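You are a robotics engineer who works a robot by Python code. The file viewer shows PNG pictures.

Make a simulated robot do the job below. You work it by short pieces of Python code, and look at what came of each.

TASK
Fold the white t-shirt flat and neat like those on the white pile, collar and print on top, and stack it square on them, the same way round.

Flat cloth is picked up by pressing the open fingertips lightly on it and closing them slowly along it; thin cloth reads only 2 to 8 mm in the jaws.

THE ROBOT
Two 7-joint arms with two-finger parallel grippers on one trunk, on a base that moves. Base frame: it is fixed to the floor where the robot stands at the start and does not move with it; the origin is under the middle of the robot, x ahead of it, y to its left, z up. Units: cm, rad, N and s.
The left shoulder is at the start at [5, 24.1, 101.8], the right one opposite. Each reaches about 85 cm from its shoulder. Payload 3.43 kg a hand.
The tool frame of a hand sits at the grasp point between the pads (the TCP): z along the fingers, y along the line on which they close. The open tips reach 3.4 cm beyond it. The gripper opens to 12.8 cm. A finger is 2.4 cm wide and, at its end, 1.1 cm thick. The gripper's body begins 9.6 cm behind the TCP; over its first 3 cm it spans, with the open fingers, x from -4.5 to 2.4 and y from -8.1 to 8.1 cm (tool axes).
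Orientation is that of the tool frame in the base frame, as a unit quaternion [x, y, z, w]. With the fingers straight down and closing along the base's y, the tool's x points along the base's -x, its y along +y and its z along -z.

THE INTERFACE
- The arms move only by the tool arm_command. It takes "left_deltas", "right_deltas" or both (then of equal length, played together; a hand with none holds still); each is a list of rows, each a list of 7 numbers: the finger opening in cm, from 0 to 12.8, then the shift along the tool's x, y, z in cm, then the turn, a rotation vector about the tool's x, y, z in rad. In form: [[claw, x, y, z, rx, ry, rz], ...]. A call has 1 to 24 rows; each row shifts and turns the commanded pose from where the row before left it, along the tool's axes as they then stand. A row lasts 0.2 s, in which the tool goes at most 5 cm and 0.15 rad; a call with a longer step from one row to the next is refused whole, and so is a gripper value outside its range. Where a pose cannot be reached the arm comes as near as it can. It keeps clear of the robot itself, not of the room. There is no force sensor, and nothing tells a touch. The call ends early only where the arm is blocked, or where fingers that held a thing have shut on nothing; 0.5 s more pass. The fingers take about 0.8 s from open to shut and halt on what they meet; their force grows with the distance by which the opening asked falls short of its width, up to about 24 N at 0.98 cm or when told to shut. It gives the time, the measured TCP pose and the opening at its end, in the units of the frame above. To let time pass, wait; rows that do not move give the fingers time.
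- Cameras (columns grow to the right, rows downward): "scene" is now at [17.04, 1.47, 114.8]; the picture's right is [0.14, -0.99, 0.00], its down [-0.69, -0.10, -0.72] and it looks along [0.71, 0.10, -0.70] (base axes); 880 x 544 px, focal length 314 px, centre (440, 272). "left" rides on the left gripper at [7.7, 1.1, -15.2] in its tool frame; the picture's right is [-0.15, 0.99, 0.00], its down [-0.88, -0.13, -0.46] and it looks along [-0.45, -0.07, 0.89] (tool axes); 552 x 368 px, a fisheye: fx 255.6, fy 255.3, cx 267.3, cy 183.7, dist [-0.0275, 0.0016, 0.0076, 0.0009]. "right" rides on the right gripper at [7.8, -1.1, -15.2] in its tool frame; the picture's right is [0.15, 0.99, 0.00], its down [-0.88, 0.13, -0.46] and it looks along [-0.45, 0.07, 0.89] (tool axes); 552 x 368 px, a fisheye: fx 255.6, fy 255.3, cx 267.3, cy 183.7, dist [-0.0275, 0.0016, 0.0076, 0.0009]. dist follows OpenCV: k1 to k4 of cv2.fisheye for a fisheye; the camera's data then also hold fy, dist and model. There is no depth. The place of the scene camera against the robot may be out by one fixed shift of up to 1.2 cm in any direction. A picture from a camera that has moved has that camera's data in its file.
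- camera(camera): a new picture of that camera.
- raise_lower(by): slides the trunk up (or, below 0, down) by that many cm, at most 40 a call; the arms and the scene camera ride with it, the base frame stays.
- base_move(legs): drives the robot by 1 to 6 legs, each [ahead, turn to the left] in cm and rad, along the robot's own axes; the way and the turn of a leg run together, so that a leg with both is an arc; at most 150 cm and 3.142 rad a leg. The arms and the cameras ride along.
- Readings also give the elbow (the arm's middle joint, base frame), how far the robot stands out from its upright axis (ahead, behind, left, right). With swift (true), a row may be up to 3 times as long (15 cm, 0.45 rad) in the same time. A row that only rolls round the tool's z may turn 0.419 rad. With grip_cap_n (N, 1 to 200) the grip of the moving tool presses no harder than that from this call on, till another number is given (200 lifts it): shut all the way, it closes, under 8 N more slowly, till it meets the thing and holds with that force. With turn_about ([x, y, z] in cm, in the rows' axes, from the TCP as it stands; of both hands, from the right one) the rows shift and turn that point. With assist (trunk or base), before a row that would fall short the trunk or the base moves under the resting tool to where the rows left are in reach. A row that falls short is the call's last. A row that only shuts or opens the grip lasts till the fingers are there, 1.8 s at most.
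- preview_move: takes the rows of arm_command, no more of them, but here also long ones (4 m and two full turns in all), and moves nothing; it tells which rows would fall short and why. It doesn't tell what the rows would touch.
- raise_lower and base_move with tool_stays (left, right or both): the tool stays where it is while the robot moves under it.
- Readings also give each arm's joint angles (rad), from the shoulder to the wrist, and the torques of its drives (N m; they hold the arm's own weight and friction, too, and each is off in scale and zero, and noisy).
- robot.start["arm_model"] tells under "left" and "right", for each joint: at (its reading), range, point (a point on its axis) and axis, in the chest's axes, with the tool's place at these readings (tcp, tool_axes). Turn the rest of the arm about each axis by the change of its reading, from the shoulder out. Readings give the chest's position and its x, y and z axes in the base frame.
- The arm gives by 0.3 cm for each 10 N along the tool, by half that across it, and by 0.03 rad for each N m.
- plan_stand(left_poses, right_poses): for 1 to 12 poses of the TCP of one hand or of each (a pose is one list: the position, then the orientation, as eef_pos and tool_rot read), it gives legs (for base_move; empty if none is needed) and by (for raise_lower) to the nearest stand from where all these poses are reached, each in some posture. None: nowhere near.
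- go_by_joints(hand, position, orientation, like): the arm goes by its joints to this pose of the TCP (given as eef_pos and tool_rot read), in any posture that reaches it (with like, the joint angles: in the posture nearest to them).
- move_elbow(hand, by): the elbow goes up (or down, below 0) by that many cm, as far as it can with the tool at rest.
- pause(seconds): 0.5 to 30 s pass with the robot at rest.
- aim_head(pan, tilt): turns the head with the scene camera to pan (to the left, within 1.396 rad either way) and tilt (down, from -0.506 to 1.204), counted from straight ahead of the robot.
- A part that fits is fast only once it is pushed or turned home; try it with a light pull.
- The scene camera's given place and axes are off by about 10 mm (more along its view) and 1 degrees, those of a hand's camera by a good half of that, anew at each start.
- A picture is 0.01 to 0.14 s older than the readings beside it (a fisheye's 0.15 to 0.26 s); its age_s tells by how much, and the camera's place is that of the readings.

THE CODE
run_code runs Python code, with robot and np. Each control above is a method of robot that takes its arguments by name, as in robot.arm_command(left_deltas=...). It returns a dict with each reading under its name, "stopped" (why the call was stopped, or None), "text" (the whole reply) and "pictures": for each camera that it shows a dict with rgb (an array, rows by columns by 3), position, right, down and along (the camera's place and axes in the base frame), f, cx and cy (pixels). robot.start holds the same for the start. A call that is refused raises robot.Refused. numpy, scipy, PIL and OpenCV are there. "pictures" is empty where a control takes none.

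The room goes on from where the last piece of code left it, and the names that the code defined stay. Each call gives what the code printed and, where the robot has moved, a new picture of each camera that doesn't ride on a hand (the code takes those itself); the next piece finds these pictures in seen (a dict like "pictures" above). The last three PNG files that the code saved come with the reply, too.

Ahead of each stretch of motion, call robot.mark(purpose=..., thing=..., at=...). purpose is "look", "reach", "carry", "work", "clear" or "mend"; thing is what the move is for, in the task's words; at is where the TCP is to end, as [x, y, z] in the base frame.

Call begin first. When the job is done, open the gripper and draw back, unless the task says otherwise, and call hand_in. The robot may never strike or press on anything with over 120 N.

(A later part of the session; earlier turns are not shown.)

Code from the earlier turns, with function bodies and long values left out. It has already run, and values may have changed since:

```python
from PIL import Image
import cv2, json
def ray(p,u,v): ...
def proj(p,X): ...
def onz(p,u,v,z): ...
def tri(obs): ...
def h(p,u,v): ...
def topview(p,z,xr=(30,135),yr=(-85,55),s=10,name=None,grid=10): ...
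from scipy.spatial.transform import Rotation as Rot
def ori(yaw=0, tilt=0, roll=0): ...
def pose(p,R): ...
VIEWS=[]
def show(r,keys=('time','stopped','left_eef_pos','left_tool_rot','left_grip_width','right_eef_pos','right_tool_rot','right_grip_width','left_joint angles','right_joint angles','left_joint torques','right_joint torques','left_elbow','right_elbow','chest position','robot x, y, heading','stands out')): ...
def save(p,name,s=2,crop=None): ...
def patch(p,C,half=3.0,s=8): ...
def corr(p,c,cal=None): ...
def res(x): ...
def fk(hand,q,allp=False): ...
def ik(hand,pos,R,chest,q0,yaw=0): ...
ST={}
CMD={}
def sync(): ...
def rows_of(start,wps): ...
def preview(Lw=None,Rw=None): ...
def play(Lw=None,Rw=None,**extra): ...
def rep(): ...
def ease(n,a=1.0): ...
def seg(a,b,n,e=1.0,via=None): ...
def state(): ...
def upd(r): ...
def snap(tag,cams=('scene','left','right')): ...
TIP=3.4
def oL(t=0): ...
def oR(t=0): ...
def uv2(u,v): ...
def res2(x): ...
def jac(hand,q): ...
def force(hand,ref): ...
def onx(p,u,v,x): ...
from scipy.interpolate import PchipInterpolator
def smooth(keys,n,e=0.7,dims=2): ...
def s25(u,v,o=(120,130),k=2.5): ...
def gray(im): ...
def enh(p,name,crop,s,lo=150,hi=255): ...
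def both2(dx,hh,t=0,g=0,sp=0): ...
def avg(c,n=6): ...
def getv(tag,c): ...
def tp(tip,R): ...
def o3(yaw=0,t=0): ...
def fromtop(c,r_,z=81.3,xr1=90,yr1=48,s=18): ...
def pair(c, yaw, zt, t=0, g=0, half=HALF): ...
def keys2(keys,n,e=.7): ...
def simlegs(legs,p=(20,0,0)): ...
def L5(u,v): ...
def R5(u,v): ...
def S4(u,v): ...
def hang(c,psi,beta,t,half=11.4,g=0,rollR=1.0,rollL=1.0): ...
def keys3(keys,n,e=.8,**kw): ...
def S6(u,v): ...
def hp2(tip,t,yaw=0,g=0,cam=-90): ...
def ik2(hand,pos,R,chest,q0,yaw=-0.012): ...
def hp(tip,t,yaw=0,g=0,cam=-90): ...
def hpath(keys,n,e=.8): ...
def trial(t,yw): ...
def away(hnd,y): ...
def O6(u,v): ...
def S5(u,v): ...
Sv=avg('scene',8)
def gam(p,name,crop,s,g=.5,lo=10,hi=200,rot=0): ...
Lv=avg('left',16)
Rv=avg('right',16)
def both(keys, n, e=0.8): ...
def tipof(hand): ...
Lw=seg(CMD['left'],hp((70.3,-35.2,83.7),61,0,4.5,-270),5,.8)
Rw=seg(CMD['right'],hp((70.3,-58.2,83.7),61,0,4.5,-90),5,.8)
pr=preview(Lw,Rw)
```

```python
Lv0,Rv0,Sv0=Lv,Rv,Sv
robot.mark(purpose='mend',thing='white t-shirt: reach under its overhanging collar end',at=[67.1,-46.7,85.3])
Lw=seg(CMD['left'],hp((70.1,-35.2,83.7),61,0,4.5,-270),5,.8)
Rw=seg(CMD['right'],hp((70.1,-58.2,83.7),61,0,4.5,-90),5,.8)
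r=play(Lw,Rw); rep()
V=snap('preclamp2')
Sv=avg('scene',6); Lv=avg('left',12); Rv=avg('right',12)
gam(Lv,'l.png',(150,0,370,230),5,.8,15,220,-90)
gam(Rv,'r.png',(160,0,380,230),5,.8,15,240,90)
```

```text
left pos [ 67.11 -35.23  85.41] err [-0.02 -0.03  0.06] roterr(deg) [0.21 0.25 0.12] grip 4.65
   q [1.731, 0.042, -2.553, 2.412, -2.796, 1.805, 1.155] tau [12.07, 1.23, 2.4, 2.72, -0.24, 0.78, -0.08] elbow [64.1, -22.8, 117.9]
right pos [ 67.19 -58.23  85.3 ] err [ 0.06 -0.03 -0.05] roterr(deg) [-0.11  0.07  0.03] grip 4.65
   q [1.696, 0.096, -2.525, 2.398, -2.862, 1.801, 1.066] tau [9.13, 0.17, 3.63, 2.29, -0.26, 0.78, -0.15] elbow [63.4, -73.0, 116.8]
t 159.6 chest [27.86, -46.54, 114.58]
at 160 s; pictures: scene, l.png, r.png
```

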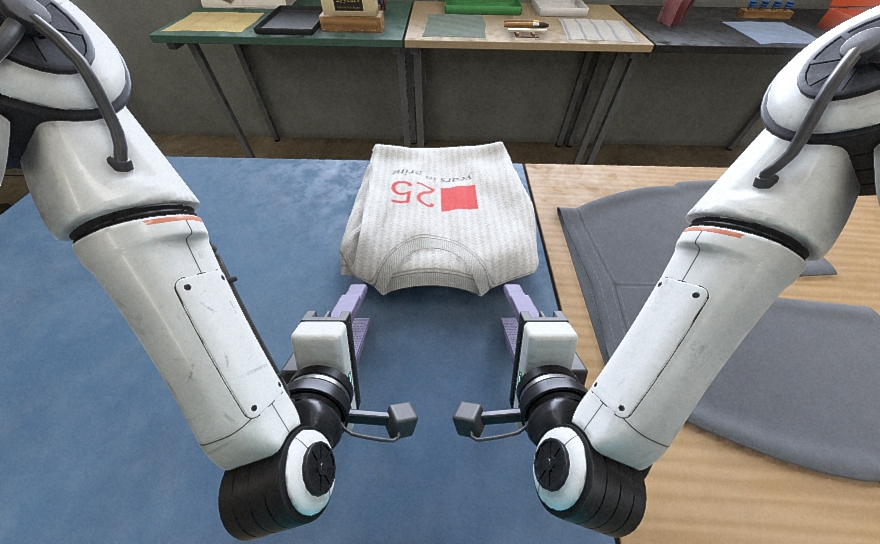

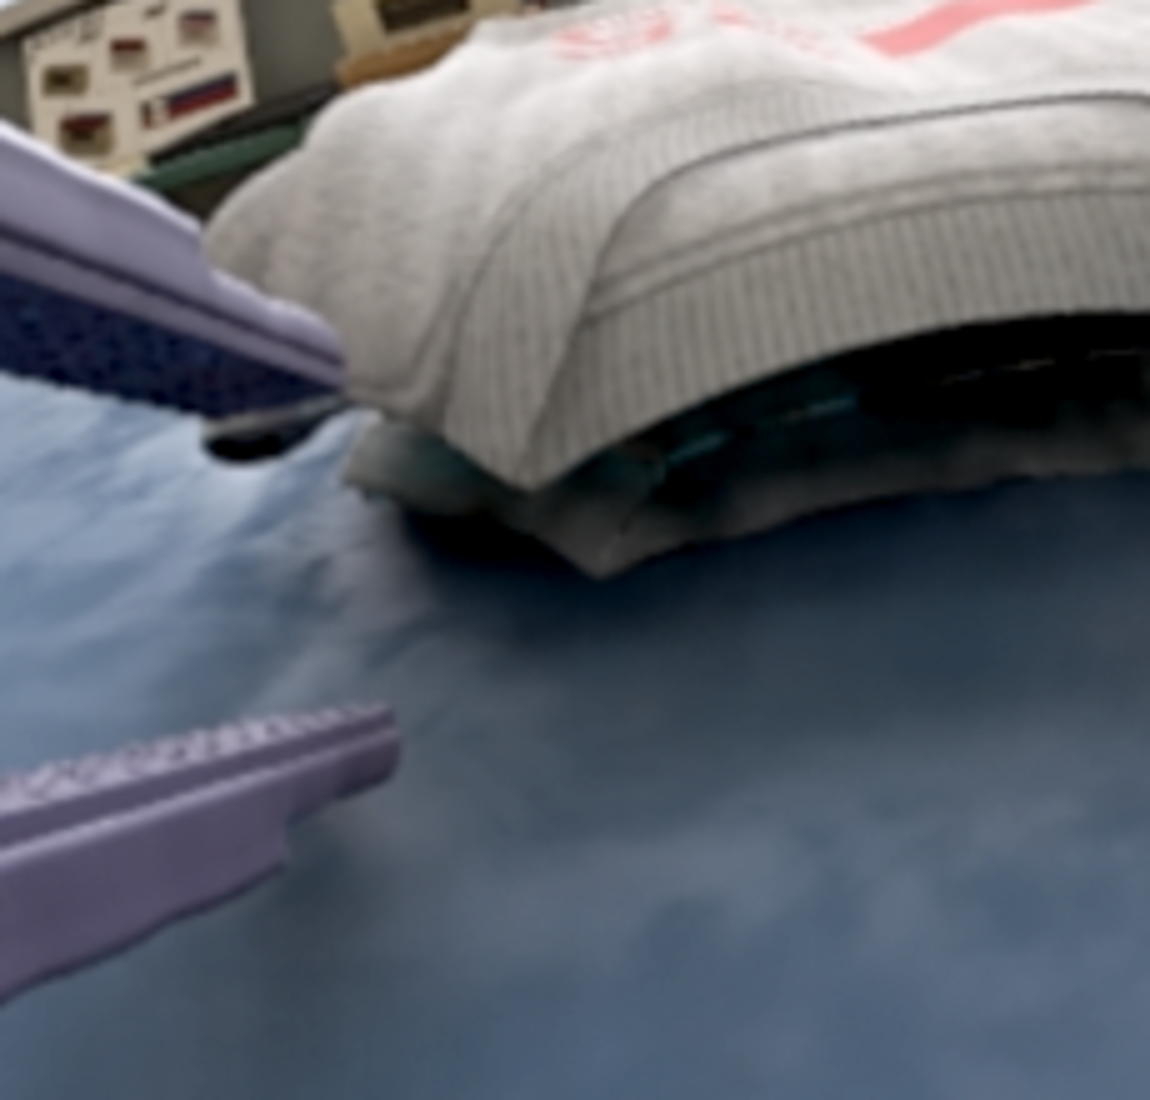

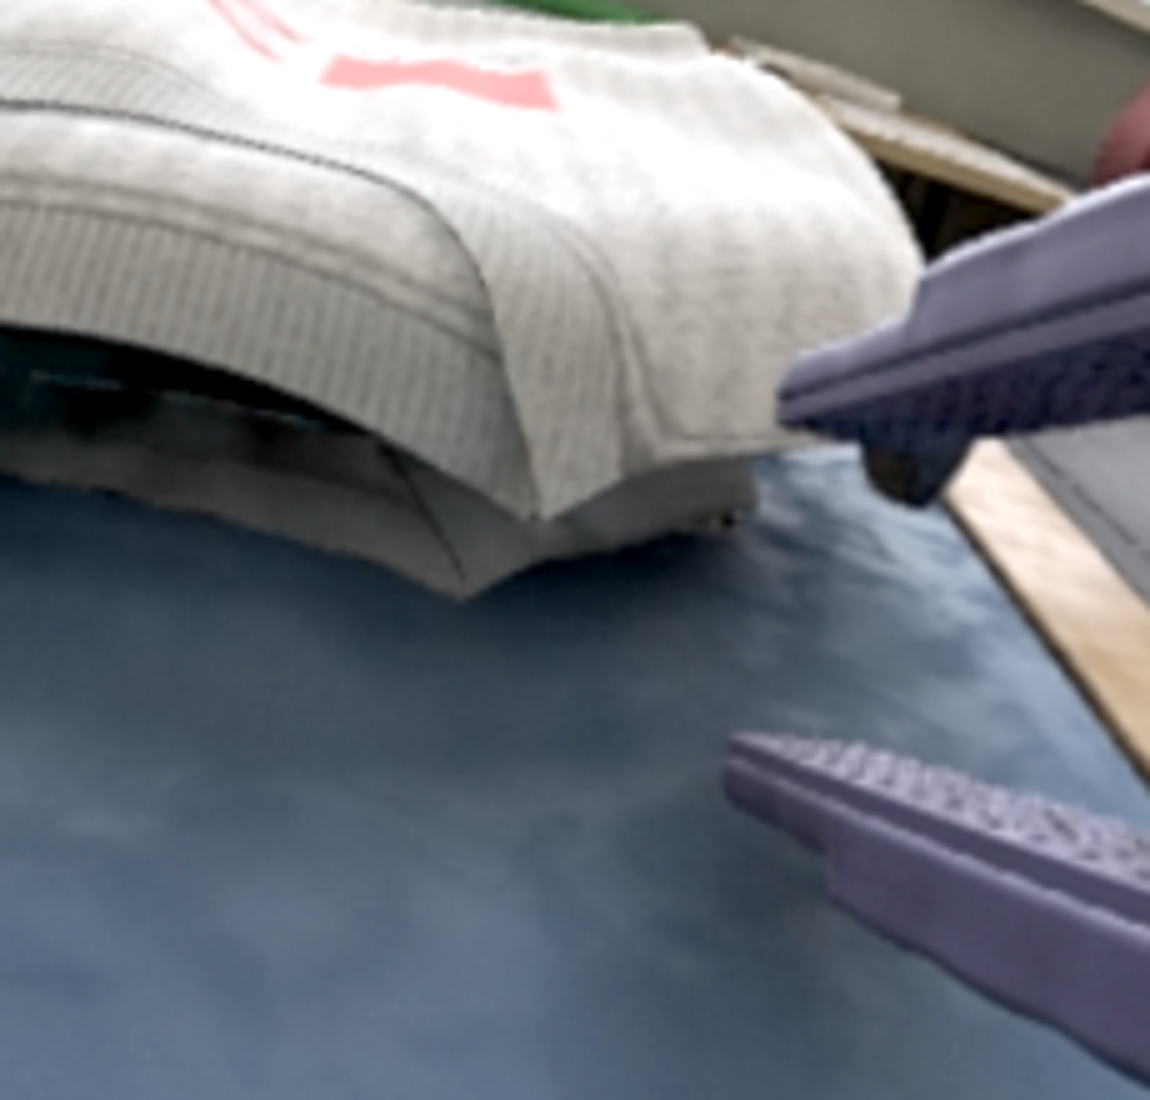

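```python
def un(p,X,Y,crop,s,rot):
    W=(crop[2]-crop[0])*s;H=(crop[3]-crop[1])*s
    if rot==-90: u,v=Y,H-X
    elif rot==90: u,v=W-Y,X
    else: u,v=X,Y
    return (p,u/s+crop[0]-.5,v/s+crop[1]-.5)
Lo=lambda X,Y:un(Lv0,X,Y,(240,0,350,190),7,-90); Ro=lambda X,Y:un(Rv0,X,Y,(185,0,280,190),7,90)
Ln=lambda X,Y:un(Lv,X,Y,(150,0,370,230),5,-90); Rn=lambda X,Y:un(Rv,X,Y,(160,0,380,230),5,90)
for n,a,b in [('L tip',Lo(585,587),Ln(530,490)),('L base',Lo(480,497),Ln(445,432)),('L junction',Lo(678,352),Ln(585,322)),('L hem',Lo(132,402),Ln(205,448)),('L pile tip',Lo(660,588),Ln(600,577)),('L wing',Lo(97,135),Ln(203,245)),
  ('R tip',Ro(648,528),Rn(540,520)),('R base',Ro(745,455),Rn(622,478)),('R junction',Ro(577,312),Rn(498,360)),('R pile tip',Ro(572,525),Rn(463,600)),('R corner?',Ro(1240,308),Rn(920,505))]:
    X,e=tri([a,b]); print(n,X.round(1),e)
print('pile corners on z=80.6',onz(*Ln(345,478),80.8).round(1),onz(*Rn(757,505),80.8).round(1))
gam(Lv,'l.png',(205,90,280,210),11,.55,8,160,-90)
gam(Rv,'r.png',(255,80,325,210),10,.55,8,180,90)
enh(Sv,'s.png',(325,200,555,330),6,40,240)
```

```text
L tip [ 70.9 -38.7  83.9] [0.1, 0.1]
L base [ 71.7 -37.5  84.8] [0.07, 0.07]
L junction [ 72.8 -40.   85.7] [0.01, 0.01]
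L hem [ 74.7 -31.8  84.4] [0.05, 0.05]
L pile tip [ 73.5 -39.   80.9] [0.03, 0.03]
L wing [ 76.2 -32.4  88. ] [0.22, 0.22]
R tip [ 71.8 -54.   83.3] [0.07, 0.07]
R base [ 72.7 -55.3  83.9] [0.02, 0.02]
R junction [ 73.6 -52.9  85.2] [0.02, 0.02]
R pile tip [ 74.5 -53.4  80.1] [0.07, 0.07]
R corner? [ 79.5 -64.9  81.8] [0.49, 0.49]
pile corners on z=80.6 [ 80.8 -32.   80.8] [ 79.8 -60.5  80.8]
at 160 s; pictures: l.png, r.png, s.png
```

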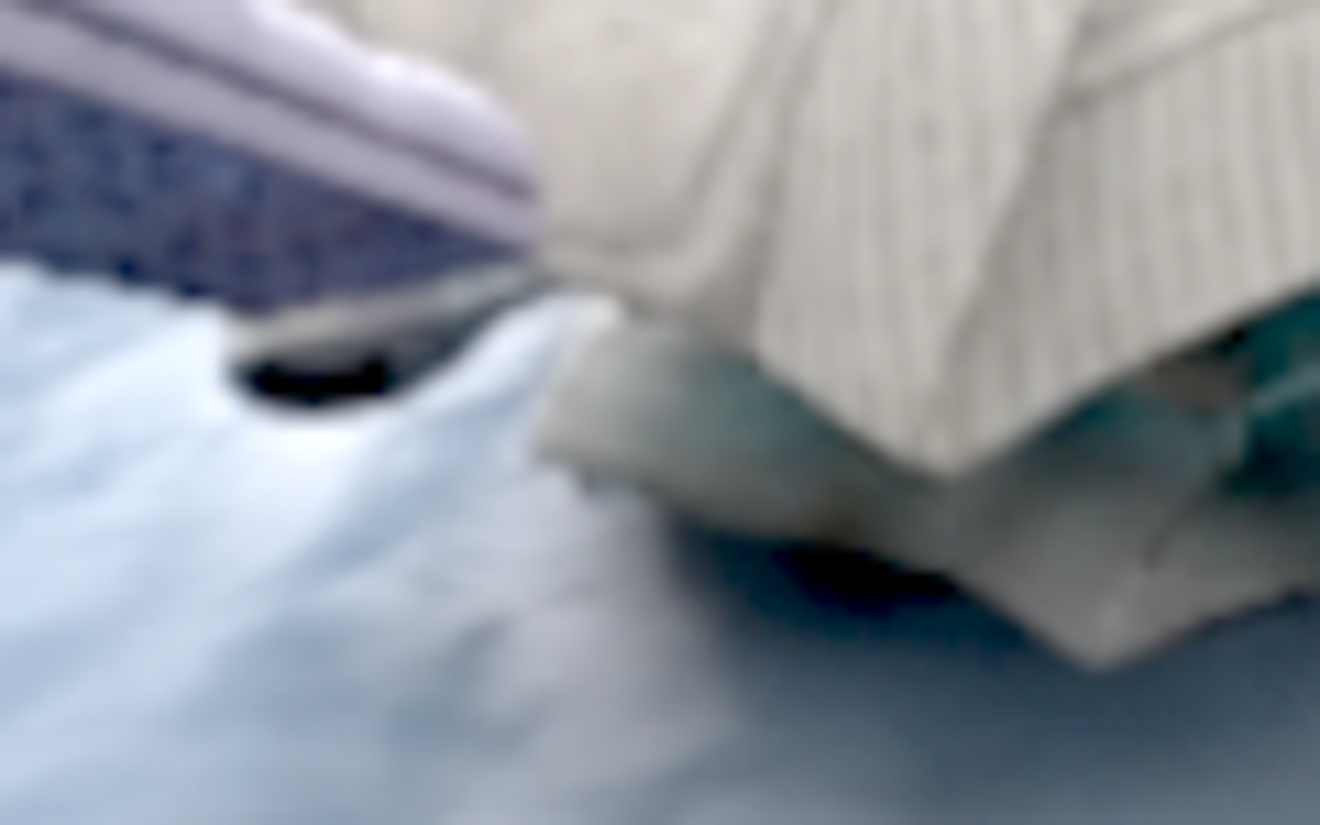

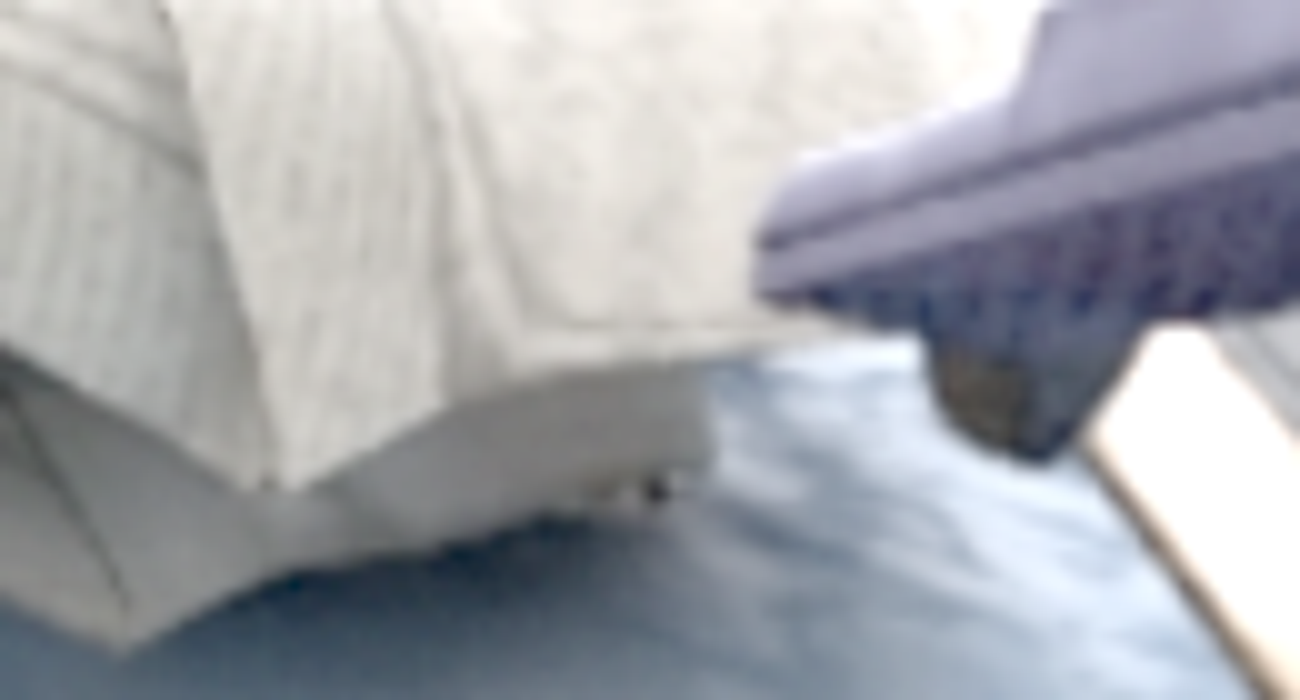

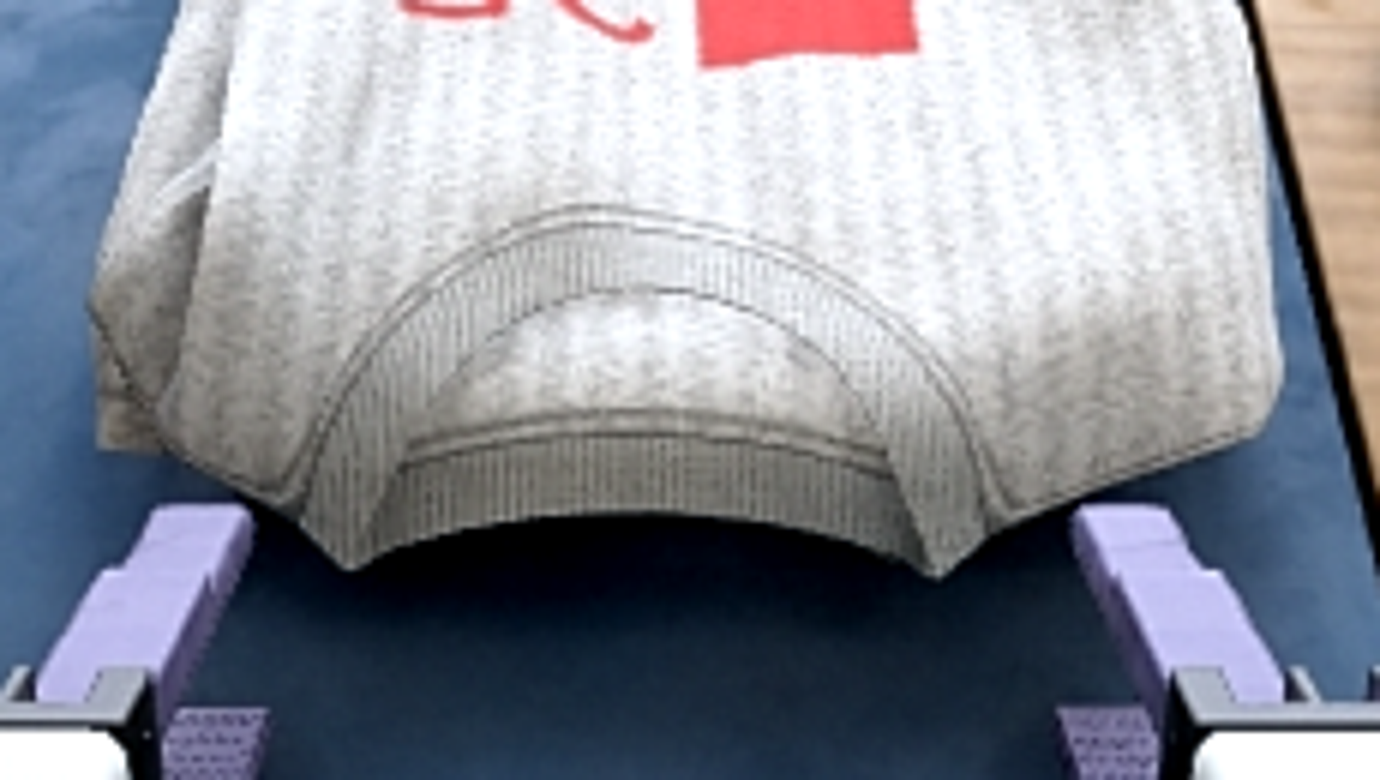

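```python
for z in (80.1,80.6):
    print(z,'L',[onz(*Ln(*q),z).round(1)[:2].tolist() for q in [(600,577),(505,525),(440,513),(400,505),(362,497)]])
    print(z,'R',[onz(*Rn(*q),z).round(1)[:2].tolist() for q in [(463,600),(545,560),(600,550),(660,532),(735,522)]])
def ony(p,u,v,y):
    o,d=ray(p,u,v); return o+d*(y-o[1])/d[1]
So=lambda X,Y:un(Sv,X,Y,(325,200,555,330),6,0)
for n,a in [('L tip',[So(350,570),Lo(585,587),Ln(530,490)]),('L base',[So(300,520),Lo(480,497),Ln(445,432)]),('L hem',[So(100,448),Lo(132,402),Ln(205,448)]),('L wing',[So(90,300),Lo(97,135),Ln(203,245)]),
            ('R tip',[So(938,578),Ro(648,528),Rn(540,520)]),('R base',[So(985,535),Ro(745,455),Rn(622,478)]),('R corner',[So(1262,432),Ro(1240,308)])]:
    X,e=tri(a); print(n,X.round(1),e)
# check of the hand cameras against own fingertips
for hnd,P in(('left',Lv),('right',Rv)):
    p=np.array(ST[hnd+'_eef_pos']) if hnd+'_eef_pos' in ST else CMD[hnd][0]; R=CMD[hnd][1]
    im=np.ascontiguousarray(cv2.resize(P['rgb'],None,fx=4,fy=4,interpolation=cv2.INTER_CUBIC))
    for sx in(-1,1):
        for sy in(-1,1):
            q=proj(P,p+R.apply([sx*1.2,sy*4.65/2,3.4])); cv2.circle(im,(int(q[0]*4+2),int(q[1]*4+2)),4,(255,0,0),1)
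    Image.fromarray(im[400:900,700:1400]).save(hnd[0]+'.png')
print([k for k in ST])
```

```text
80.1 L [[75.0, -38.7], [78.1, -36.3], [79.3, -34.5], [80.2, -33.3], [81.1, -32.1]]
80.1 R [[74.5, -53.4], [76.6, -55.2], [77.5, -56.5], [78.9, -58.1], [80.2, -60.2]]
80.6 L [[74.1, -38.9], [77.0, -36.6], [78.2, -34.9], [79.0, -33.8], [79.9, -32.6]]
80.6 R [[73.6, -53.3], [75.7, -55.0], [76.5, -56.2], [77.8, -57.8], [79.1, -59.8]]
L tip [ 71.7 -38.5  83.5] [0.21, 0.29, 0.15]
L base [ 72.7 -37.2  84.3] [0.23, 0.33, 0.13]
L hem [ 75.4 -31.4  84. ] [0.14, 0.2, 0.13]
L wing [ 77.6 -31.7  87.6] [0.25, 0.38, 0.36]
R tip [ 71.8 -54.   83.3] [0.03, 0.08, 0.06]
R base [ 72.8 -55.3  83.8] [0.06, 0.07, 0.02]
R corner [ 75.4 -62.9  85.1] [0.03, 0.03]
['stopped', 'taken', 'time', 'left_eef_pos', 'left_tool_rot', 'left_grip_width', 'left_joint angles', 'left_joint torques', 'left_elbow', 'right_eef_pos', 'right_tool_rot', 'right_grip_width', 'right_joint angles', 'right_joint torques', 'right_elbow', 'trunk travel left (down, up)', 'robot x, y, heading', 'stands out', 'chest position', 'chest axes', 'head pan, tilt', "left joints allow a turn about the tool's z of", "right joints allow a turn about the tool's z of"]
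at 160 s; pictures: l.png, r.png
```

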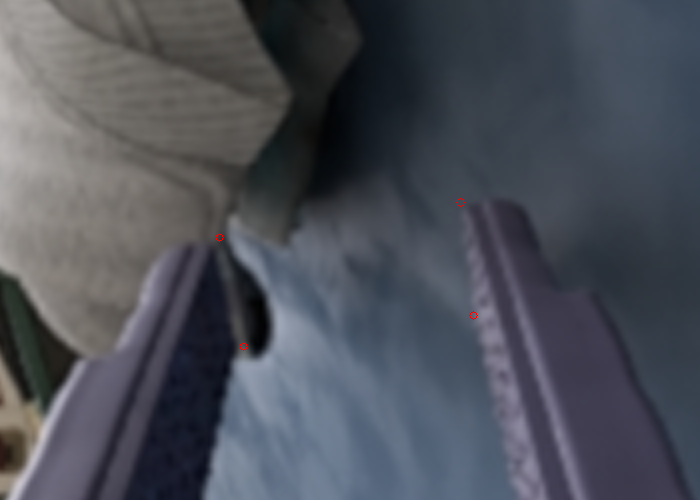

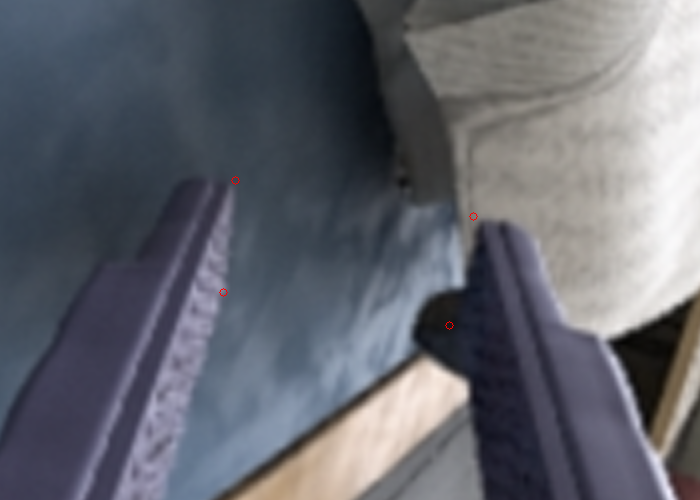

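```python
def low(x,z,g,t,yL=-34.6,yR=-58.8):
    c,s=np.cos(np.radians(t)),np.sin(np.radians(t))
    return (x+g/2*c,yL,z+g/2*s,x+g/2*c,yR,z+g/2*s,t,g)
k0=(70.1,-35.2,83.7,70.1,-58.2,83.7,61,4.5)
keys=[k0,low(69.9,82.3,7.4,61,-34.9,-58.5),low(73.5,82.1,7.8,61),low(76.6,82.5,7.8,61),low(76.9,84.0,6.8,61),low(76.9,85.6,5.0,61)]
def both(keys,n,e=.8):
    keys=np.array(keys,float); w=np.array([.7,.7,.7,.7,.7,.7,.3,.5])
    d=np.r_[0,np.cumsum(np.linalg.norm(np.diff(keys*w,axis=0),axis=1))]
    P_=PchipInterpolator(d/d[-1],keys)(np.minimum(ease(n,e),1))
    return [hp(k[0:3],k[6],0,k[7],-270) for k in P_],[hp(k[3:6],k[6],0,k[7],-90) for k in P_]
Lw,Rw=both(keys,13)
for w in Rw:
    c=w[0]+w[1].apply([0,0,TIP]); a=np.array([np.cos(np.radians(61)),0,np.sin(np.radians(61))])
    print((c-a*w[2]/2).round(1),(c+a*w[2]/2).round(1),round(w[2],1))
pr=preview(Lw,Rw)
if 'every row is in reach' in pr['text']:
    REF=dict(ST)
    robot.mark(purpose='mend',thing='white t-shirt: scoop up hem and shoulder edge',at=Rw[-1][0].round(1).tolist())
    r=play(Lw,Rw); rep()
    V=snap('scoop')
    Lv1,Rv1=Lv,Rv
    Sv=avg('scene',6); Lv=avg('left',12); Rv=avg('right',12)
    gam(Lv,'l.png',(170,20,370,260),5,.7,10,220,-90)
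    gam(Rv,'r.png',(160,20,360,260),5,.7,10,240,90)
```

```text
[ 69.  -58.2  81.8] [ 71.4 -58.2  86.2] 5.0
[ 69.1 -58.3  82. ] [ 72.  -58.3  87.2] 5.9
[ 69.4 -58.4  82.3] [ 72.7 -58.4  88.2] 6.8
[ 70.  -58.5  82.3] [ 73.6 -58.5  88.8] 7.4
[ 71.  -58.6  82.2] [ 74.7 -58.6  88.9] 7.6
[ 72.3 -58.8  82.1] [ 76.1 -58.8  88.9] 7.8
[ 73.7 -58.8  82.1] [ 77.5 -58.8  88.9] 7.8
[ 75.3 -58.8  82.2] [ 79.  -58.8  89. ] 7.8
[ 76.4 -58.8  82.4] [ 80.2 -58.8  89.2] 7.8
[ 76.7 -58.8  83.1] [ 80.3 -58.8  89.6] 7.4
[ 77.  -58.8  84.4] [ 80.1 -58.8  90. ] 6.5
[ 76.9 -58.8  85.2] [ 79.6 -58.8  90. ] 5.6
[ 76.9 -58.8  85.6] [ 79.3 -58.8  90. ] 5.0
every row is in reach
left pos [ 75.13 -34.57  89.41] err [-0.01  0.03 -0.02] roterr(deg) [0.35 0.25 0.21] grip 4.99
   q [1.958, 0.197, -2.532, 2.316, -2.77, 1.47, 0.993] tau [12.73, 1.13, 2.68, 0.39, -0.46, 0.84, -0.01] elbow [62.2, -17.9, 124.7]
right pos [ 75.22 -58.82  89.43] err [ 0.08 -0.02 -0.  ] roterr(deg) [-0.44  0.32  0.11] grip 5.08
   q [1.923, 0.236, -2.489, 2.299, -2.8, 1.464, 0.916] tau [10.19, 0.12, 4.48, 0.06, -0.71, 1.12, -0.05] elbow [61.5, -77.2, 123.7]
t 162.5 chest [27.87, -46.55, 114.7]
at 163 s; pictures: scene, l.png, r.png
```

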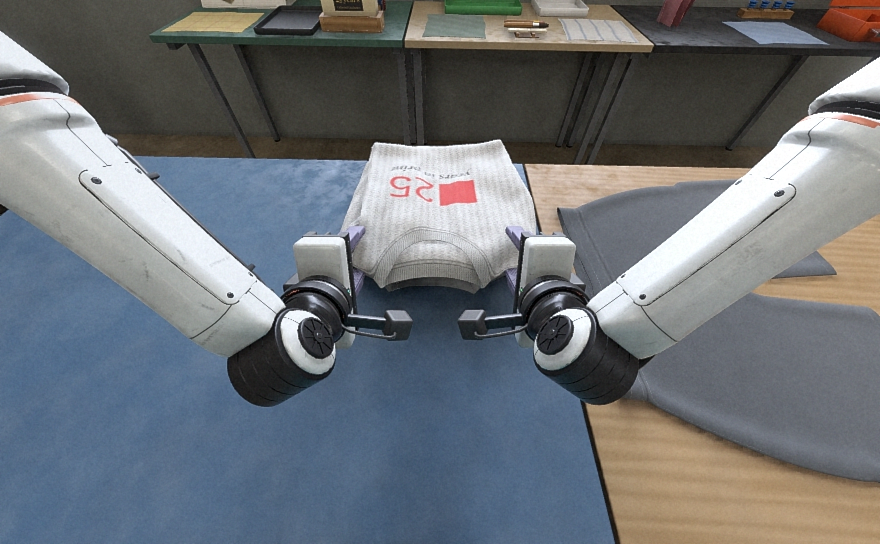

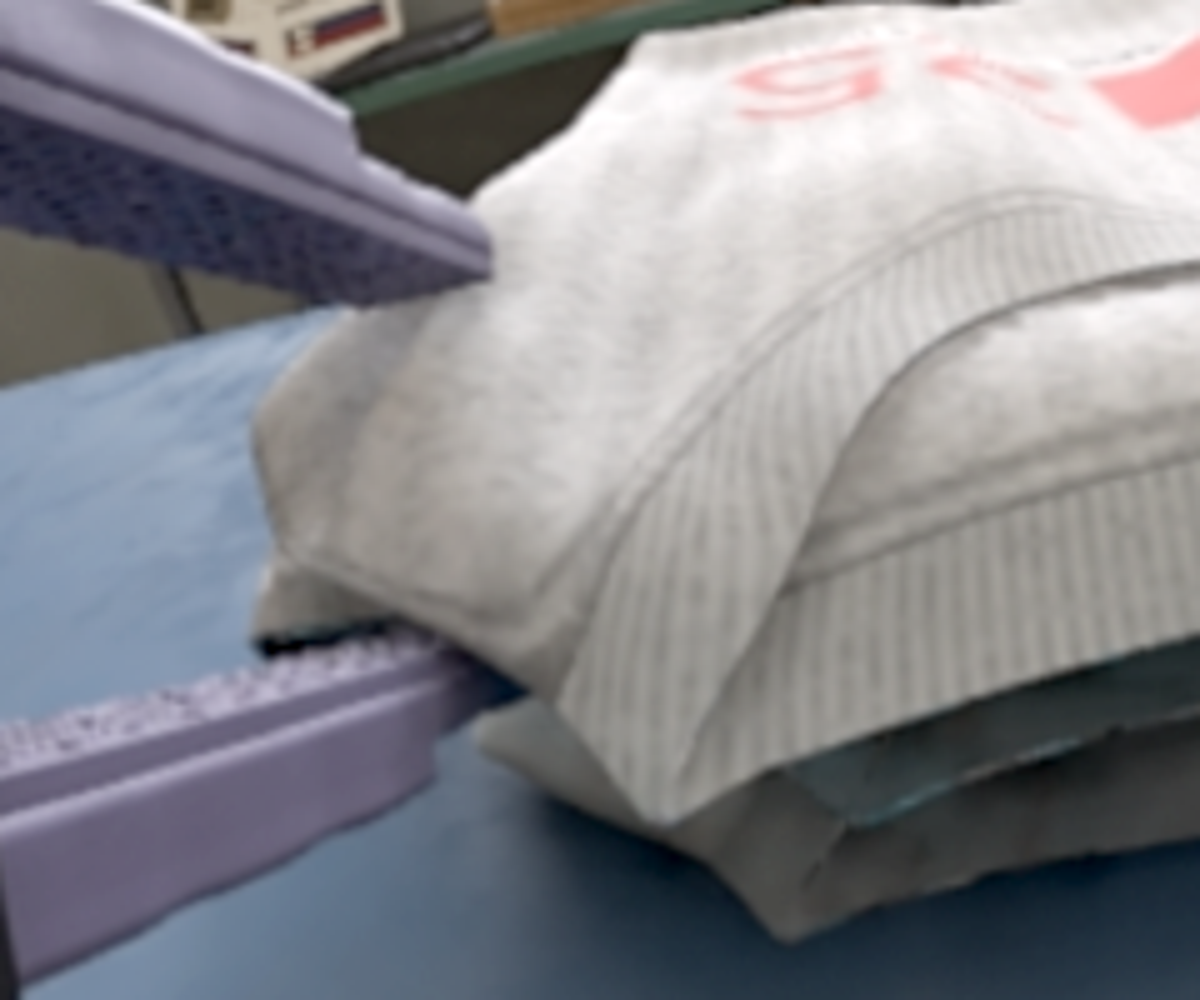

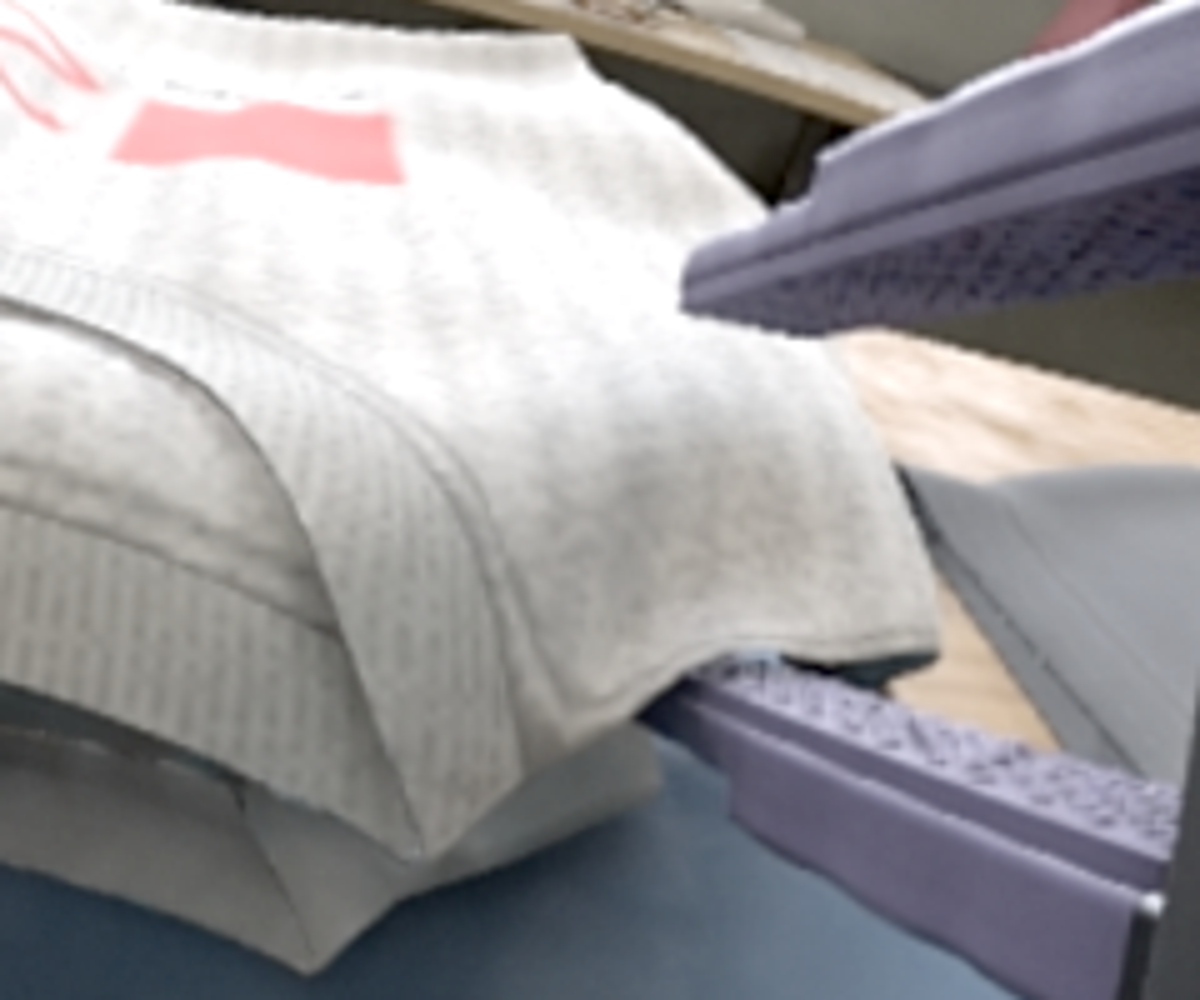

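```python
Ln=lambda X,Y:un(Lv,X,Y,(170,20,370,260),5,-90); Rn=lambda X,Y:un(Rv,X,Y,(160,20,360,260),5,90)
print('pile tips',onz(*Ln(790,943),80.4).round(1),onz(*Rn(310,975),80.4).round(1),'before',onz(*un(Lv1,600,577,(150,0,370,230),5,-90),80.4).round(1),onz(*un(Rv1,463,600,(160,0,380,230),5,90),80.4).round(1))
print('hem corner ray',[ony(*Ln(255,645),y).round(1) for y in(-31,-31.4,-32)])
enh(Sv,'s.png',(325,200,555,330),6,20,240)
def ann(hnd,P,crop,s,rot,name,g=.6,lo=8,hi=200):
    p=np.array(ST[hnd+'_eef_pos']); R=Rot.from_quat(ST[hnd+'_tool_rot']); w=ST[hnd+'_grip_width']
    a=P['rgb'][crop[1]:crop[3],crop[0]:crop[2]].astype(np.float32)
    a=(np.clip((a-lo)/(hi-lo),0,1)**g*255).astype(np.uint8)
    im=np.ascontiguousarray(cv2.resize(a,None,fx=s,fy=s,interpolation=cv2.INTER_CUBIC))
    for sy in(-1,1):
        for zz,col in((3.4,(255,0,0)),(2.4,(0,200,0)),(1.4,(0,0,255)),(.4,(255,150,0))):
            qs=[(proj(P,p+R.apply([sx*1.0,sy*w/2,zz]))+.5-np.array(crop[:2]))*s for sx in(-1,1)]
            cv2.line(im,tuple(map(int,qs[0])),tuple(map(int,qs[1])),col,1)
    Image.fromarray(im).rotate(rot,expand=True).save(name)
ann('left',Lv,(265,110,335,230),11,-90,'l.png'); ann('right',Rv,(195,110,265,230),11,90,'r.png',hi=230)
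```

```text
pile tips [ 74.6 -38.9  80.4] [ 74.3 -53.3  80.4] before [ 74.4 -38.8  80.4] [ 73.9 -53.3  80.4]
hem corner ray [array([ 76.1, -31. ,  86. ]), array([ 75.6, -31.4,  86.4]), array([ 74.9, -32. ,  86.9])]
at 163 s; pictures: s.png, l.png, r.png
```

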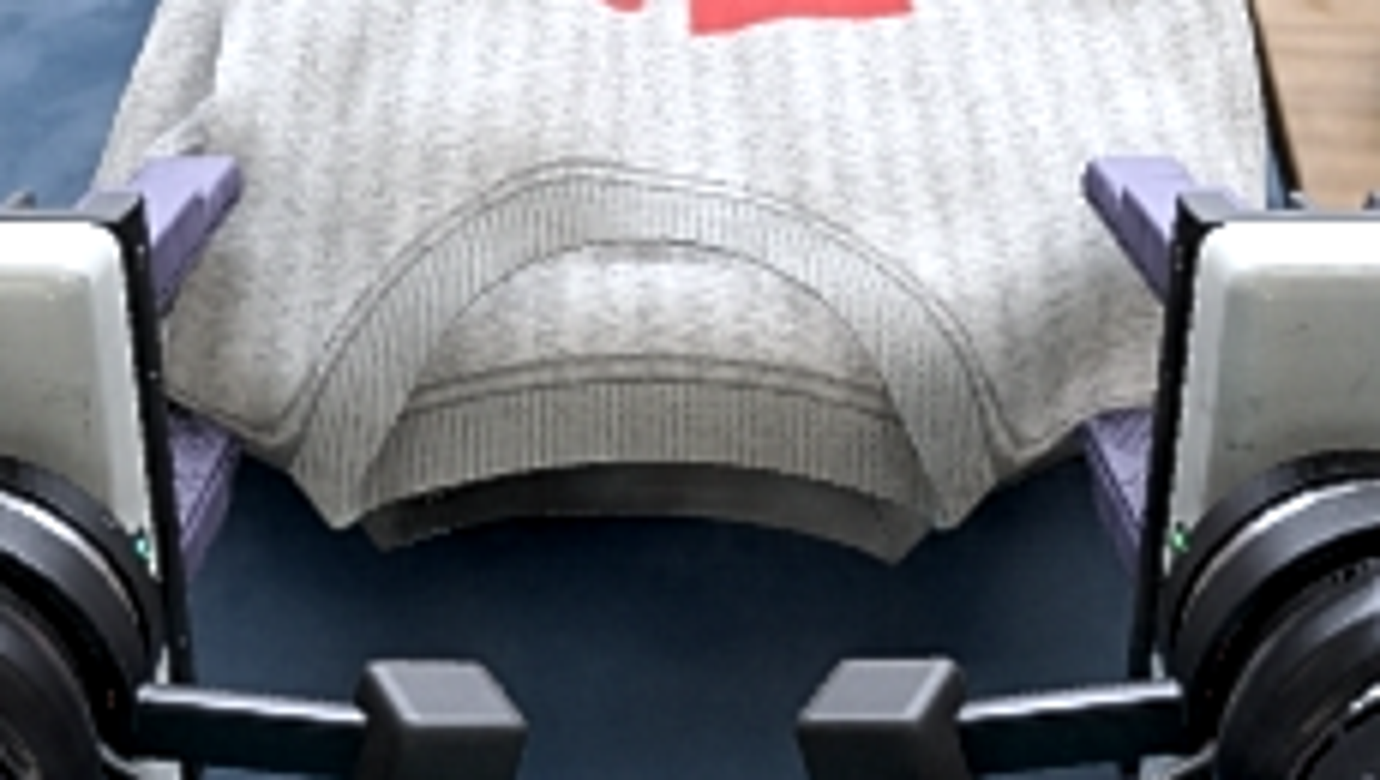

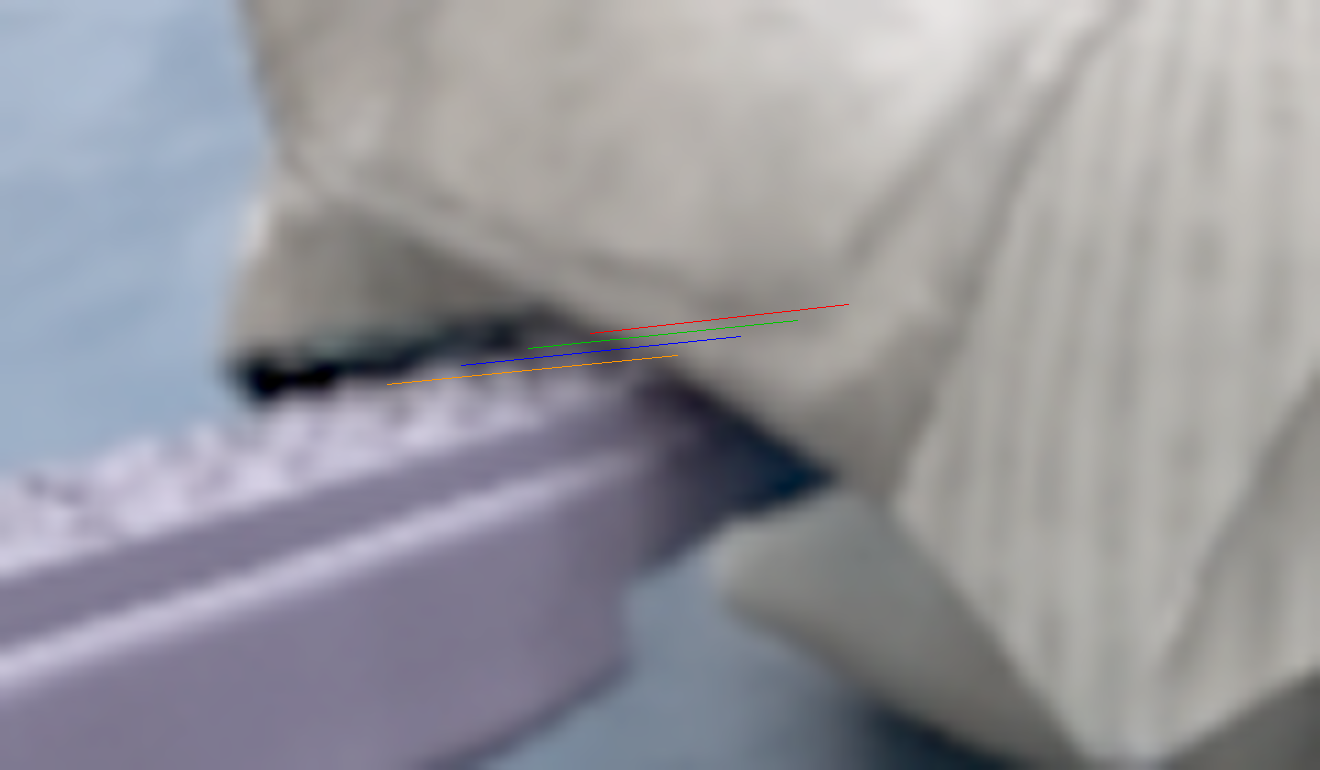

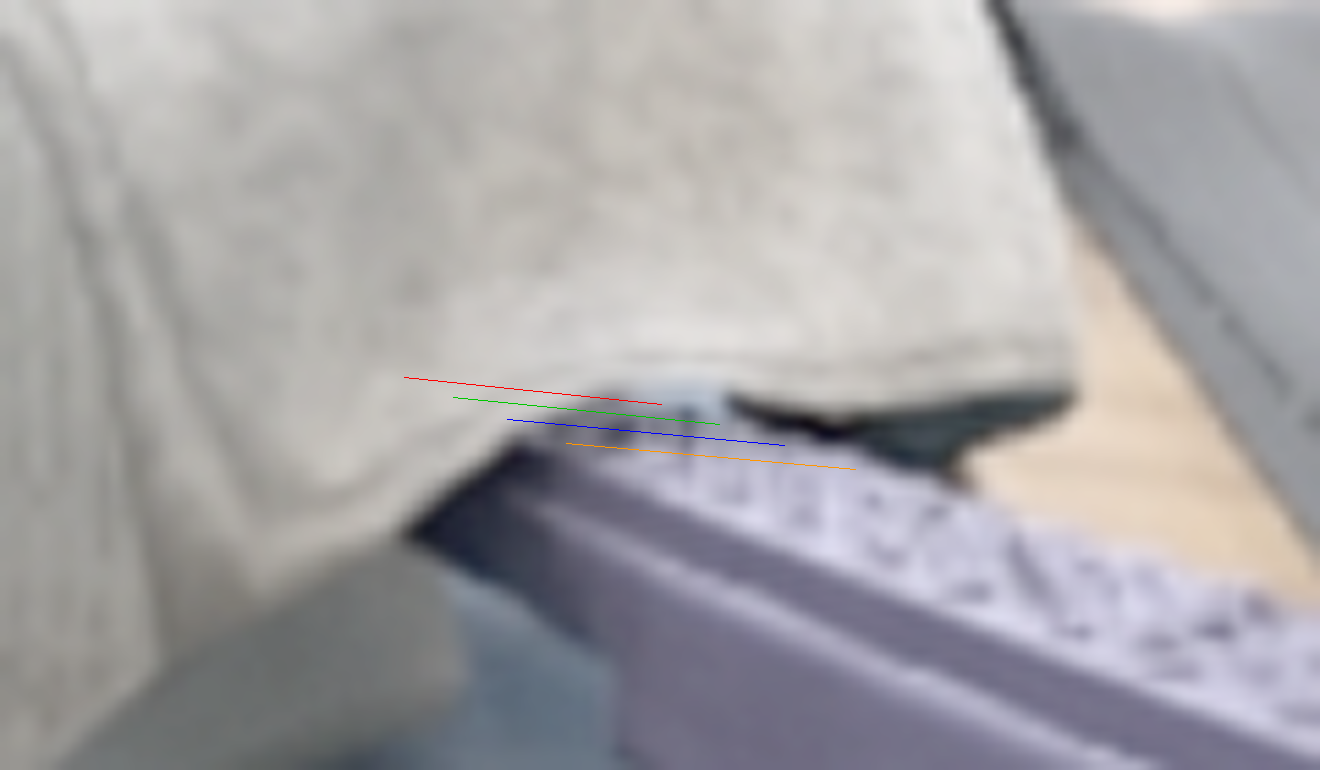

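```python
keys=[low(76.9,85.6,5.0,61),low(77.2,85.8,4.0,66),low(77.8,86.0,2.6,69),low(78.1,86.5,1.4,69)]
Lw,Rw=both(keys,6)
k=low(78.3,87.1,0,69); Lw+= [hp(k[0:3],69,0,0,-270)]; Rw+=[hp(k[3:6],69,0,0,-90)]
Lw+=[Lw[-1]]; Rw+=[Rw[-1]]
pr=preview(Lw,Rw)
if 'every row is in reach' in pr['text']:
    robot.mark(purpose='mend',thing='white t-shirt: grip hem and shoulder edge together',at=Rw[-1][0].round(1).tolist())
    r=play(Lw,Rw); rep()
    V=snap('clamp')
    Sv=avg('scene',6); Lv=avg('left',12); Rv=avg('right',12)
    gam(Lv,'l.png',(170,20,370,260),5,.7,10,220,-90)
    gam(Rv,'r.png',(160,20,360,260),5,.7,10,240,90)
```

```text
left hand would fall short: row 4 (row 4: joint 3, 5 at its end (1 is at the shoulder); short by 0.4 cm and 0.035 rad; another posture of the arm reaches the last pose; with assist the robot looks for a place from which the rows are in reach)
right hand would fall short: row 4 (row 4: joint 3, 5 at its end (1 is at the shoulder); short by 0.5 cm and 0.035 rad; another posture of the arm reaches the last pose; with assist the robot looks for a place from which the rows are in reach)
at 163 s; pictures: scene
```

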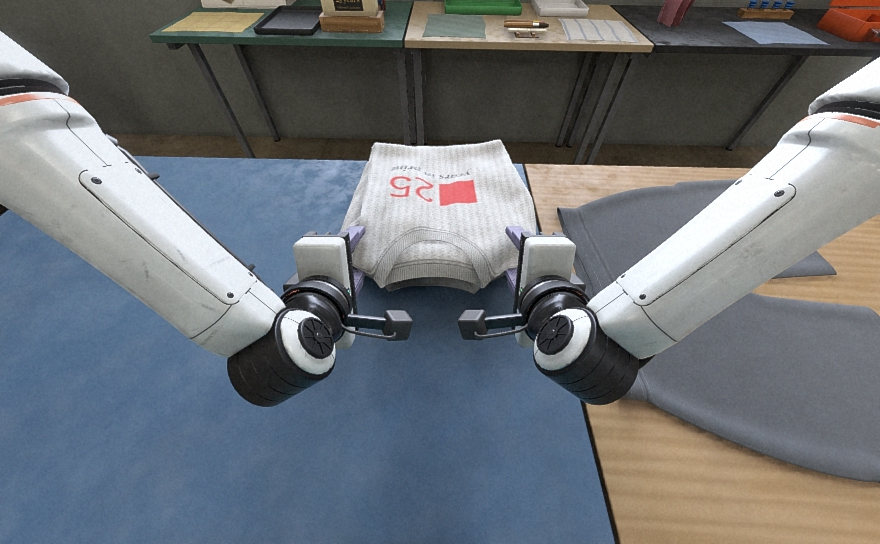

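```python
T=64
keys=[low(76.9,85.6,5.0,61),low(77.2,85.8,4.0,63),low(77.7,86.0,2.6,T),low(78.1,86.5,1.4,T)]
Lw,Rw=both(keys,6)
k=low(78.4,87.1,0,T); Lw+= [hp(k[0:3],T,0,0,-270)]; Rw+=[hp(k[3:6],T,0,0,-90)]
Lw+=[Lw[-1]]; Rw+=[Rw[-1]]
pr=preview(Lw,Rw)
if 'every row is in reach' in pr['text']:
    robot.mark(purpose='mend',thing='white t-shirt: grip hem and shoulder edge together',at=Rw[-1][0].round(1).tolist())
    r=play(Lw,Rw); rep()
    V=snap('clamp')
    Sv=avg('scene',6); Lv=avg('left',12); Rv=avg('right',12)
    gam(Lv,'l.png',(150,20,350,260),5,.7,10,220,-90)
    gam(Rv,'r.png',(180,20,380,260),5,.7,10,240,90)
```

```text
every row is in reach
left pos [ 75.34 -34.61  88.59] err [-0.   -0.01 -0.  ] roterr(deg) [0.23 0.53 0.24] grip 0.62
   q [1.901, 0.169, -2.559, 2.288, -2.829, 1.538, 1.026] tau [12.7, 0.87, 2.64, 0.7, -0.47, 0.78, -0.02] elbow [62.9, -18.8, 123.1]
right pos [ 75.37 -58.84  88.61] err [ 0.03 -0.04  0.02] roterr(deg) [-0.18  0.31 -0.02] grip 0.25
   q [1.878, 0.195, -2.531, 2.274, -2.862, 1.527, 0.974] tau [9.65, -0.04, 3.94, 0.41, -0.43, 0.86, -0.15] elbow [62.2, -76.0, 122.4]
t 169.8 chest [27.86, -46.55, 114.74]
at 170 s; pictures: scene, l.png, r.png
```

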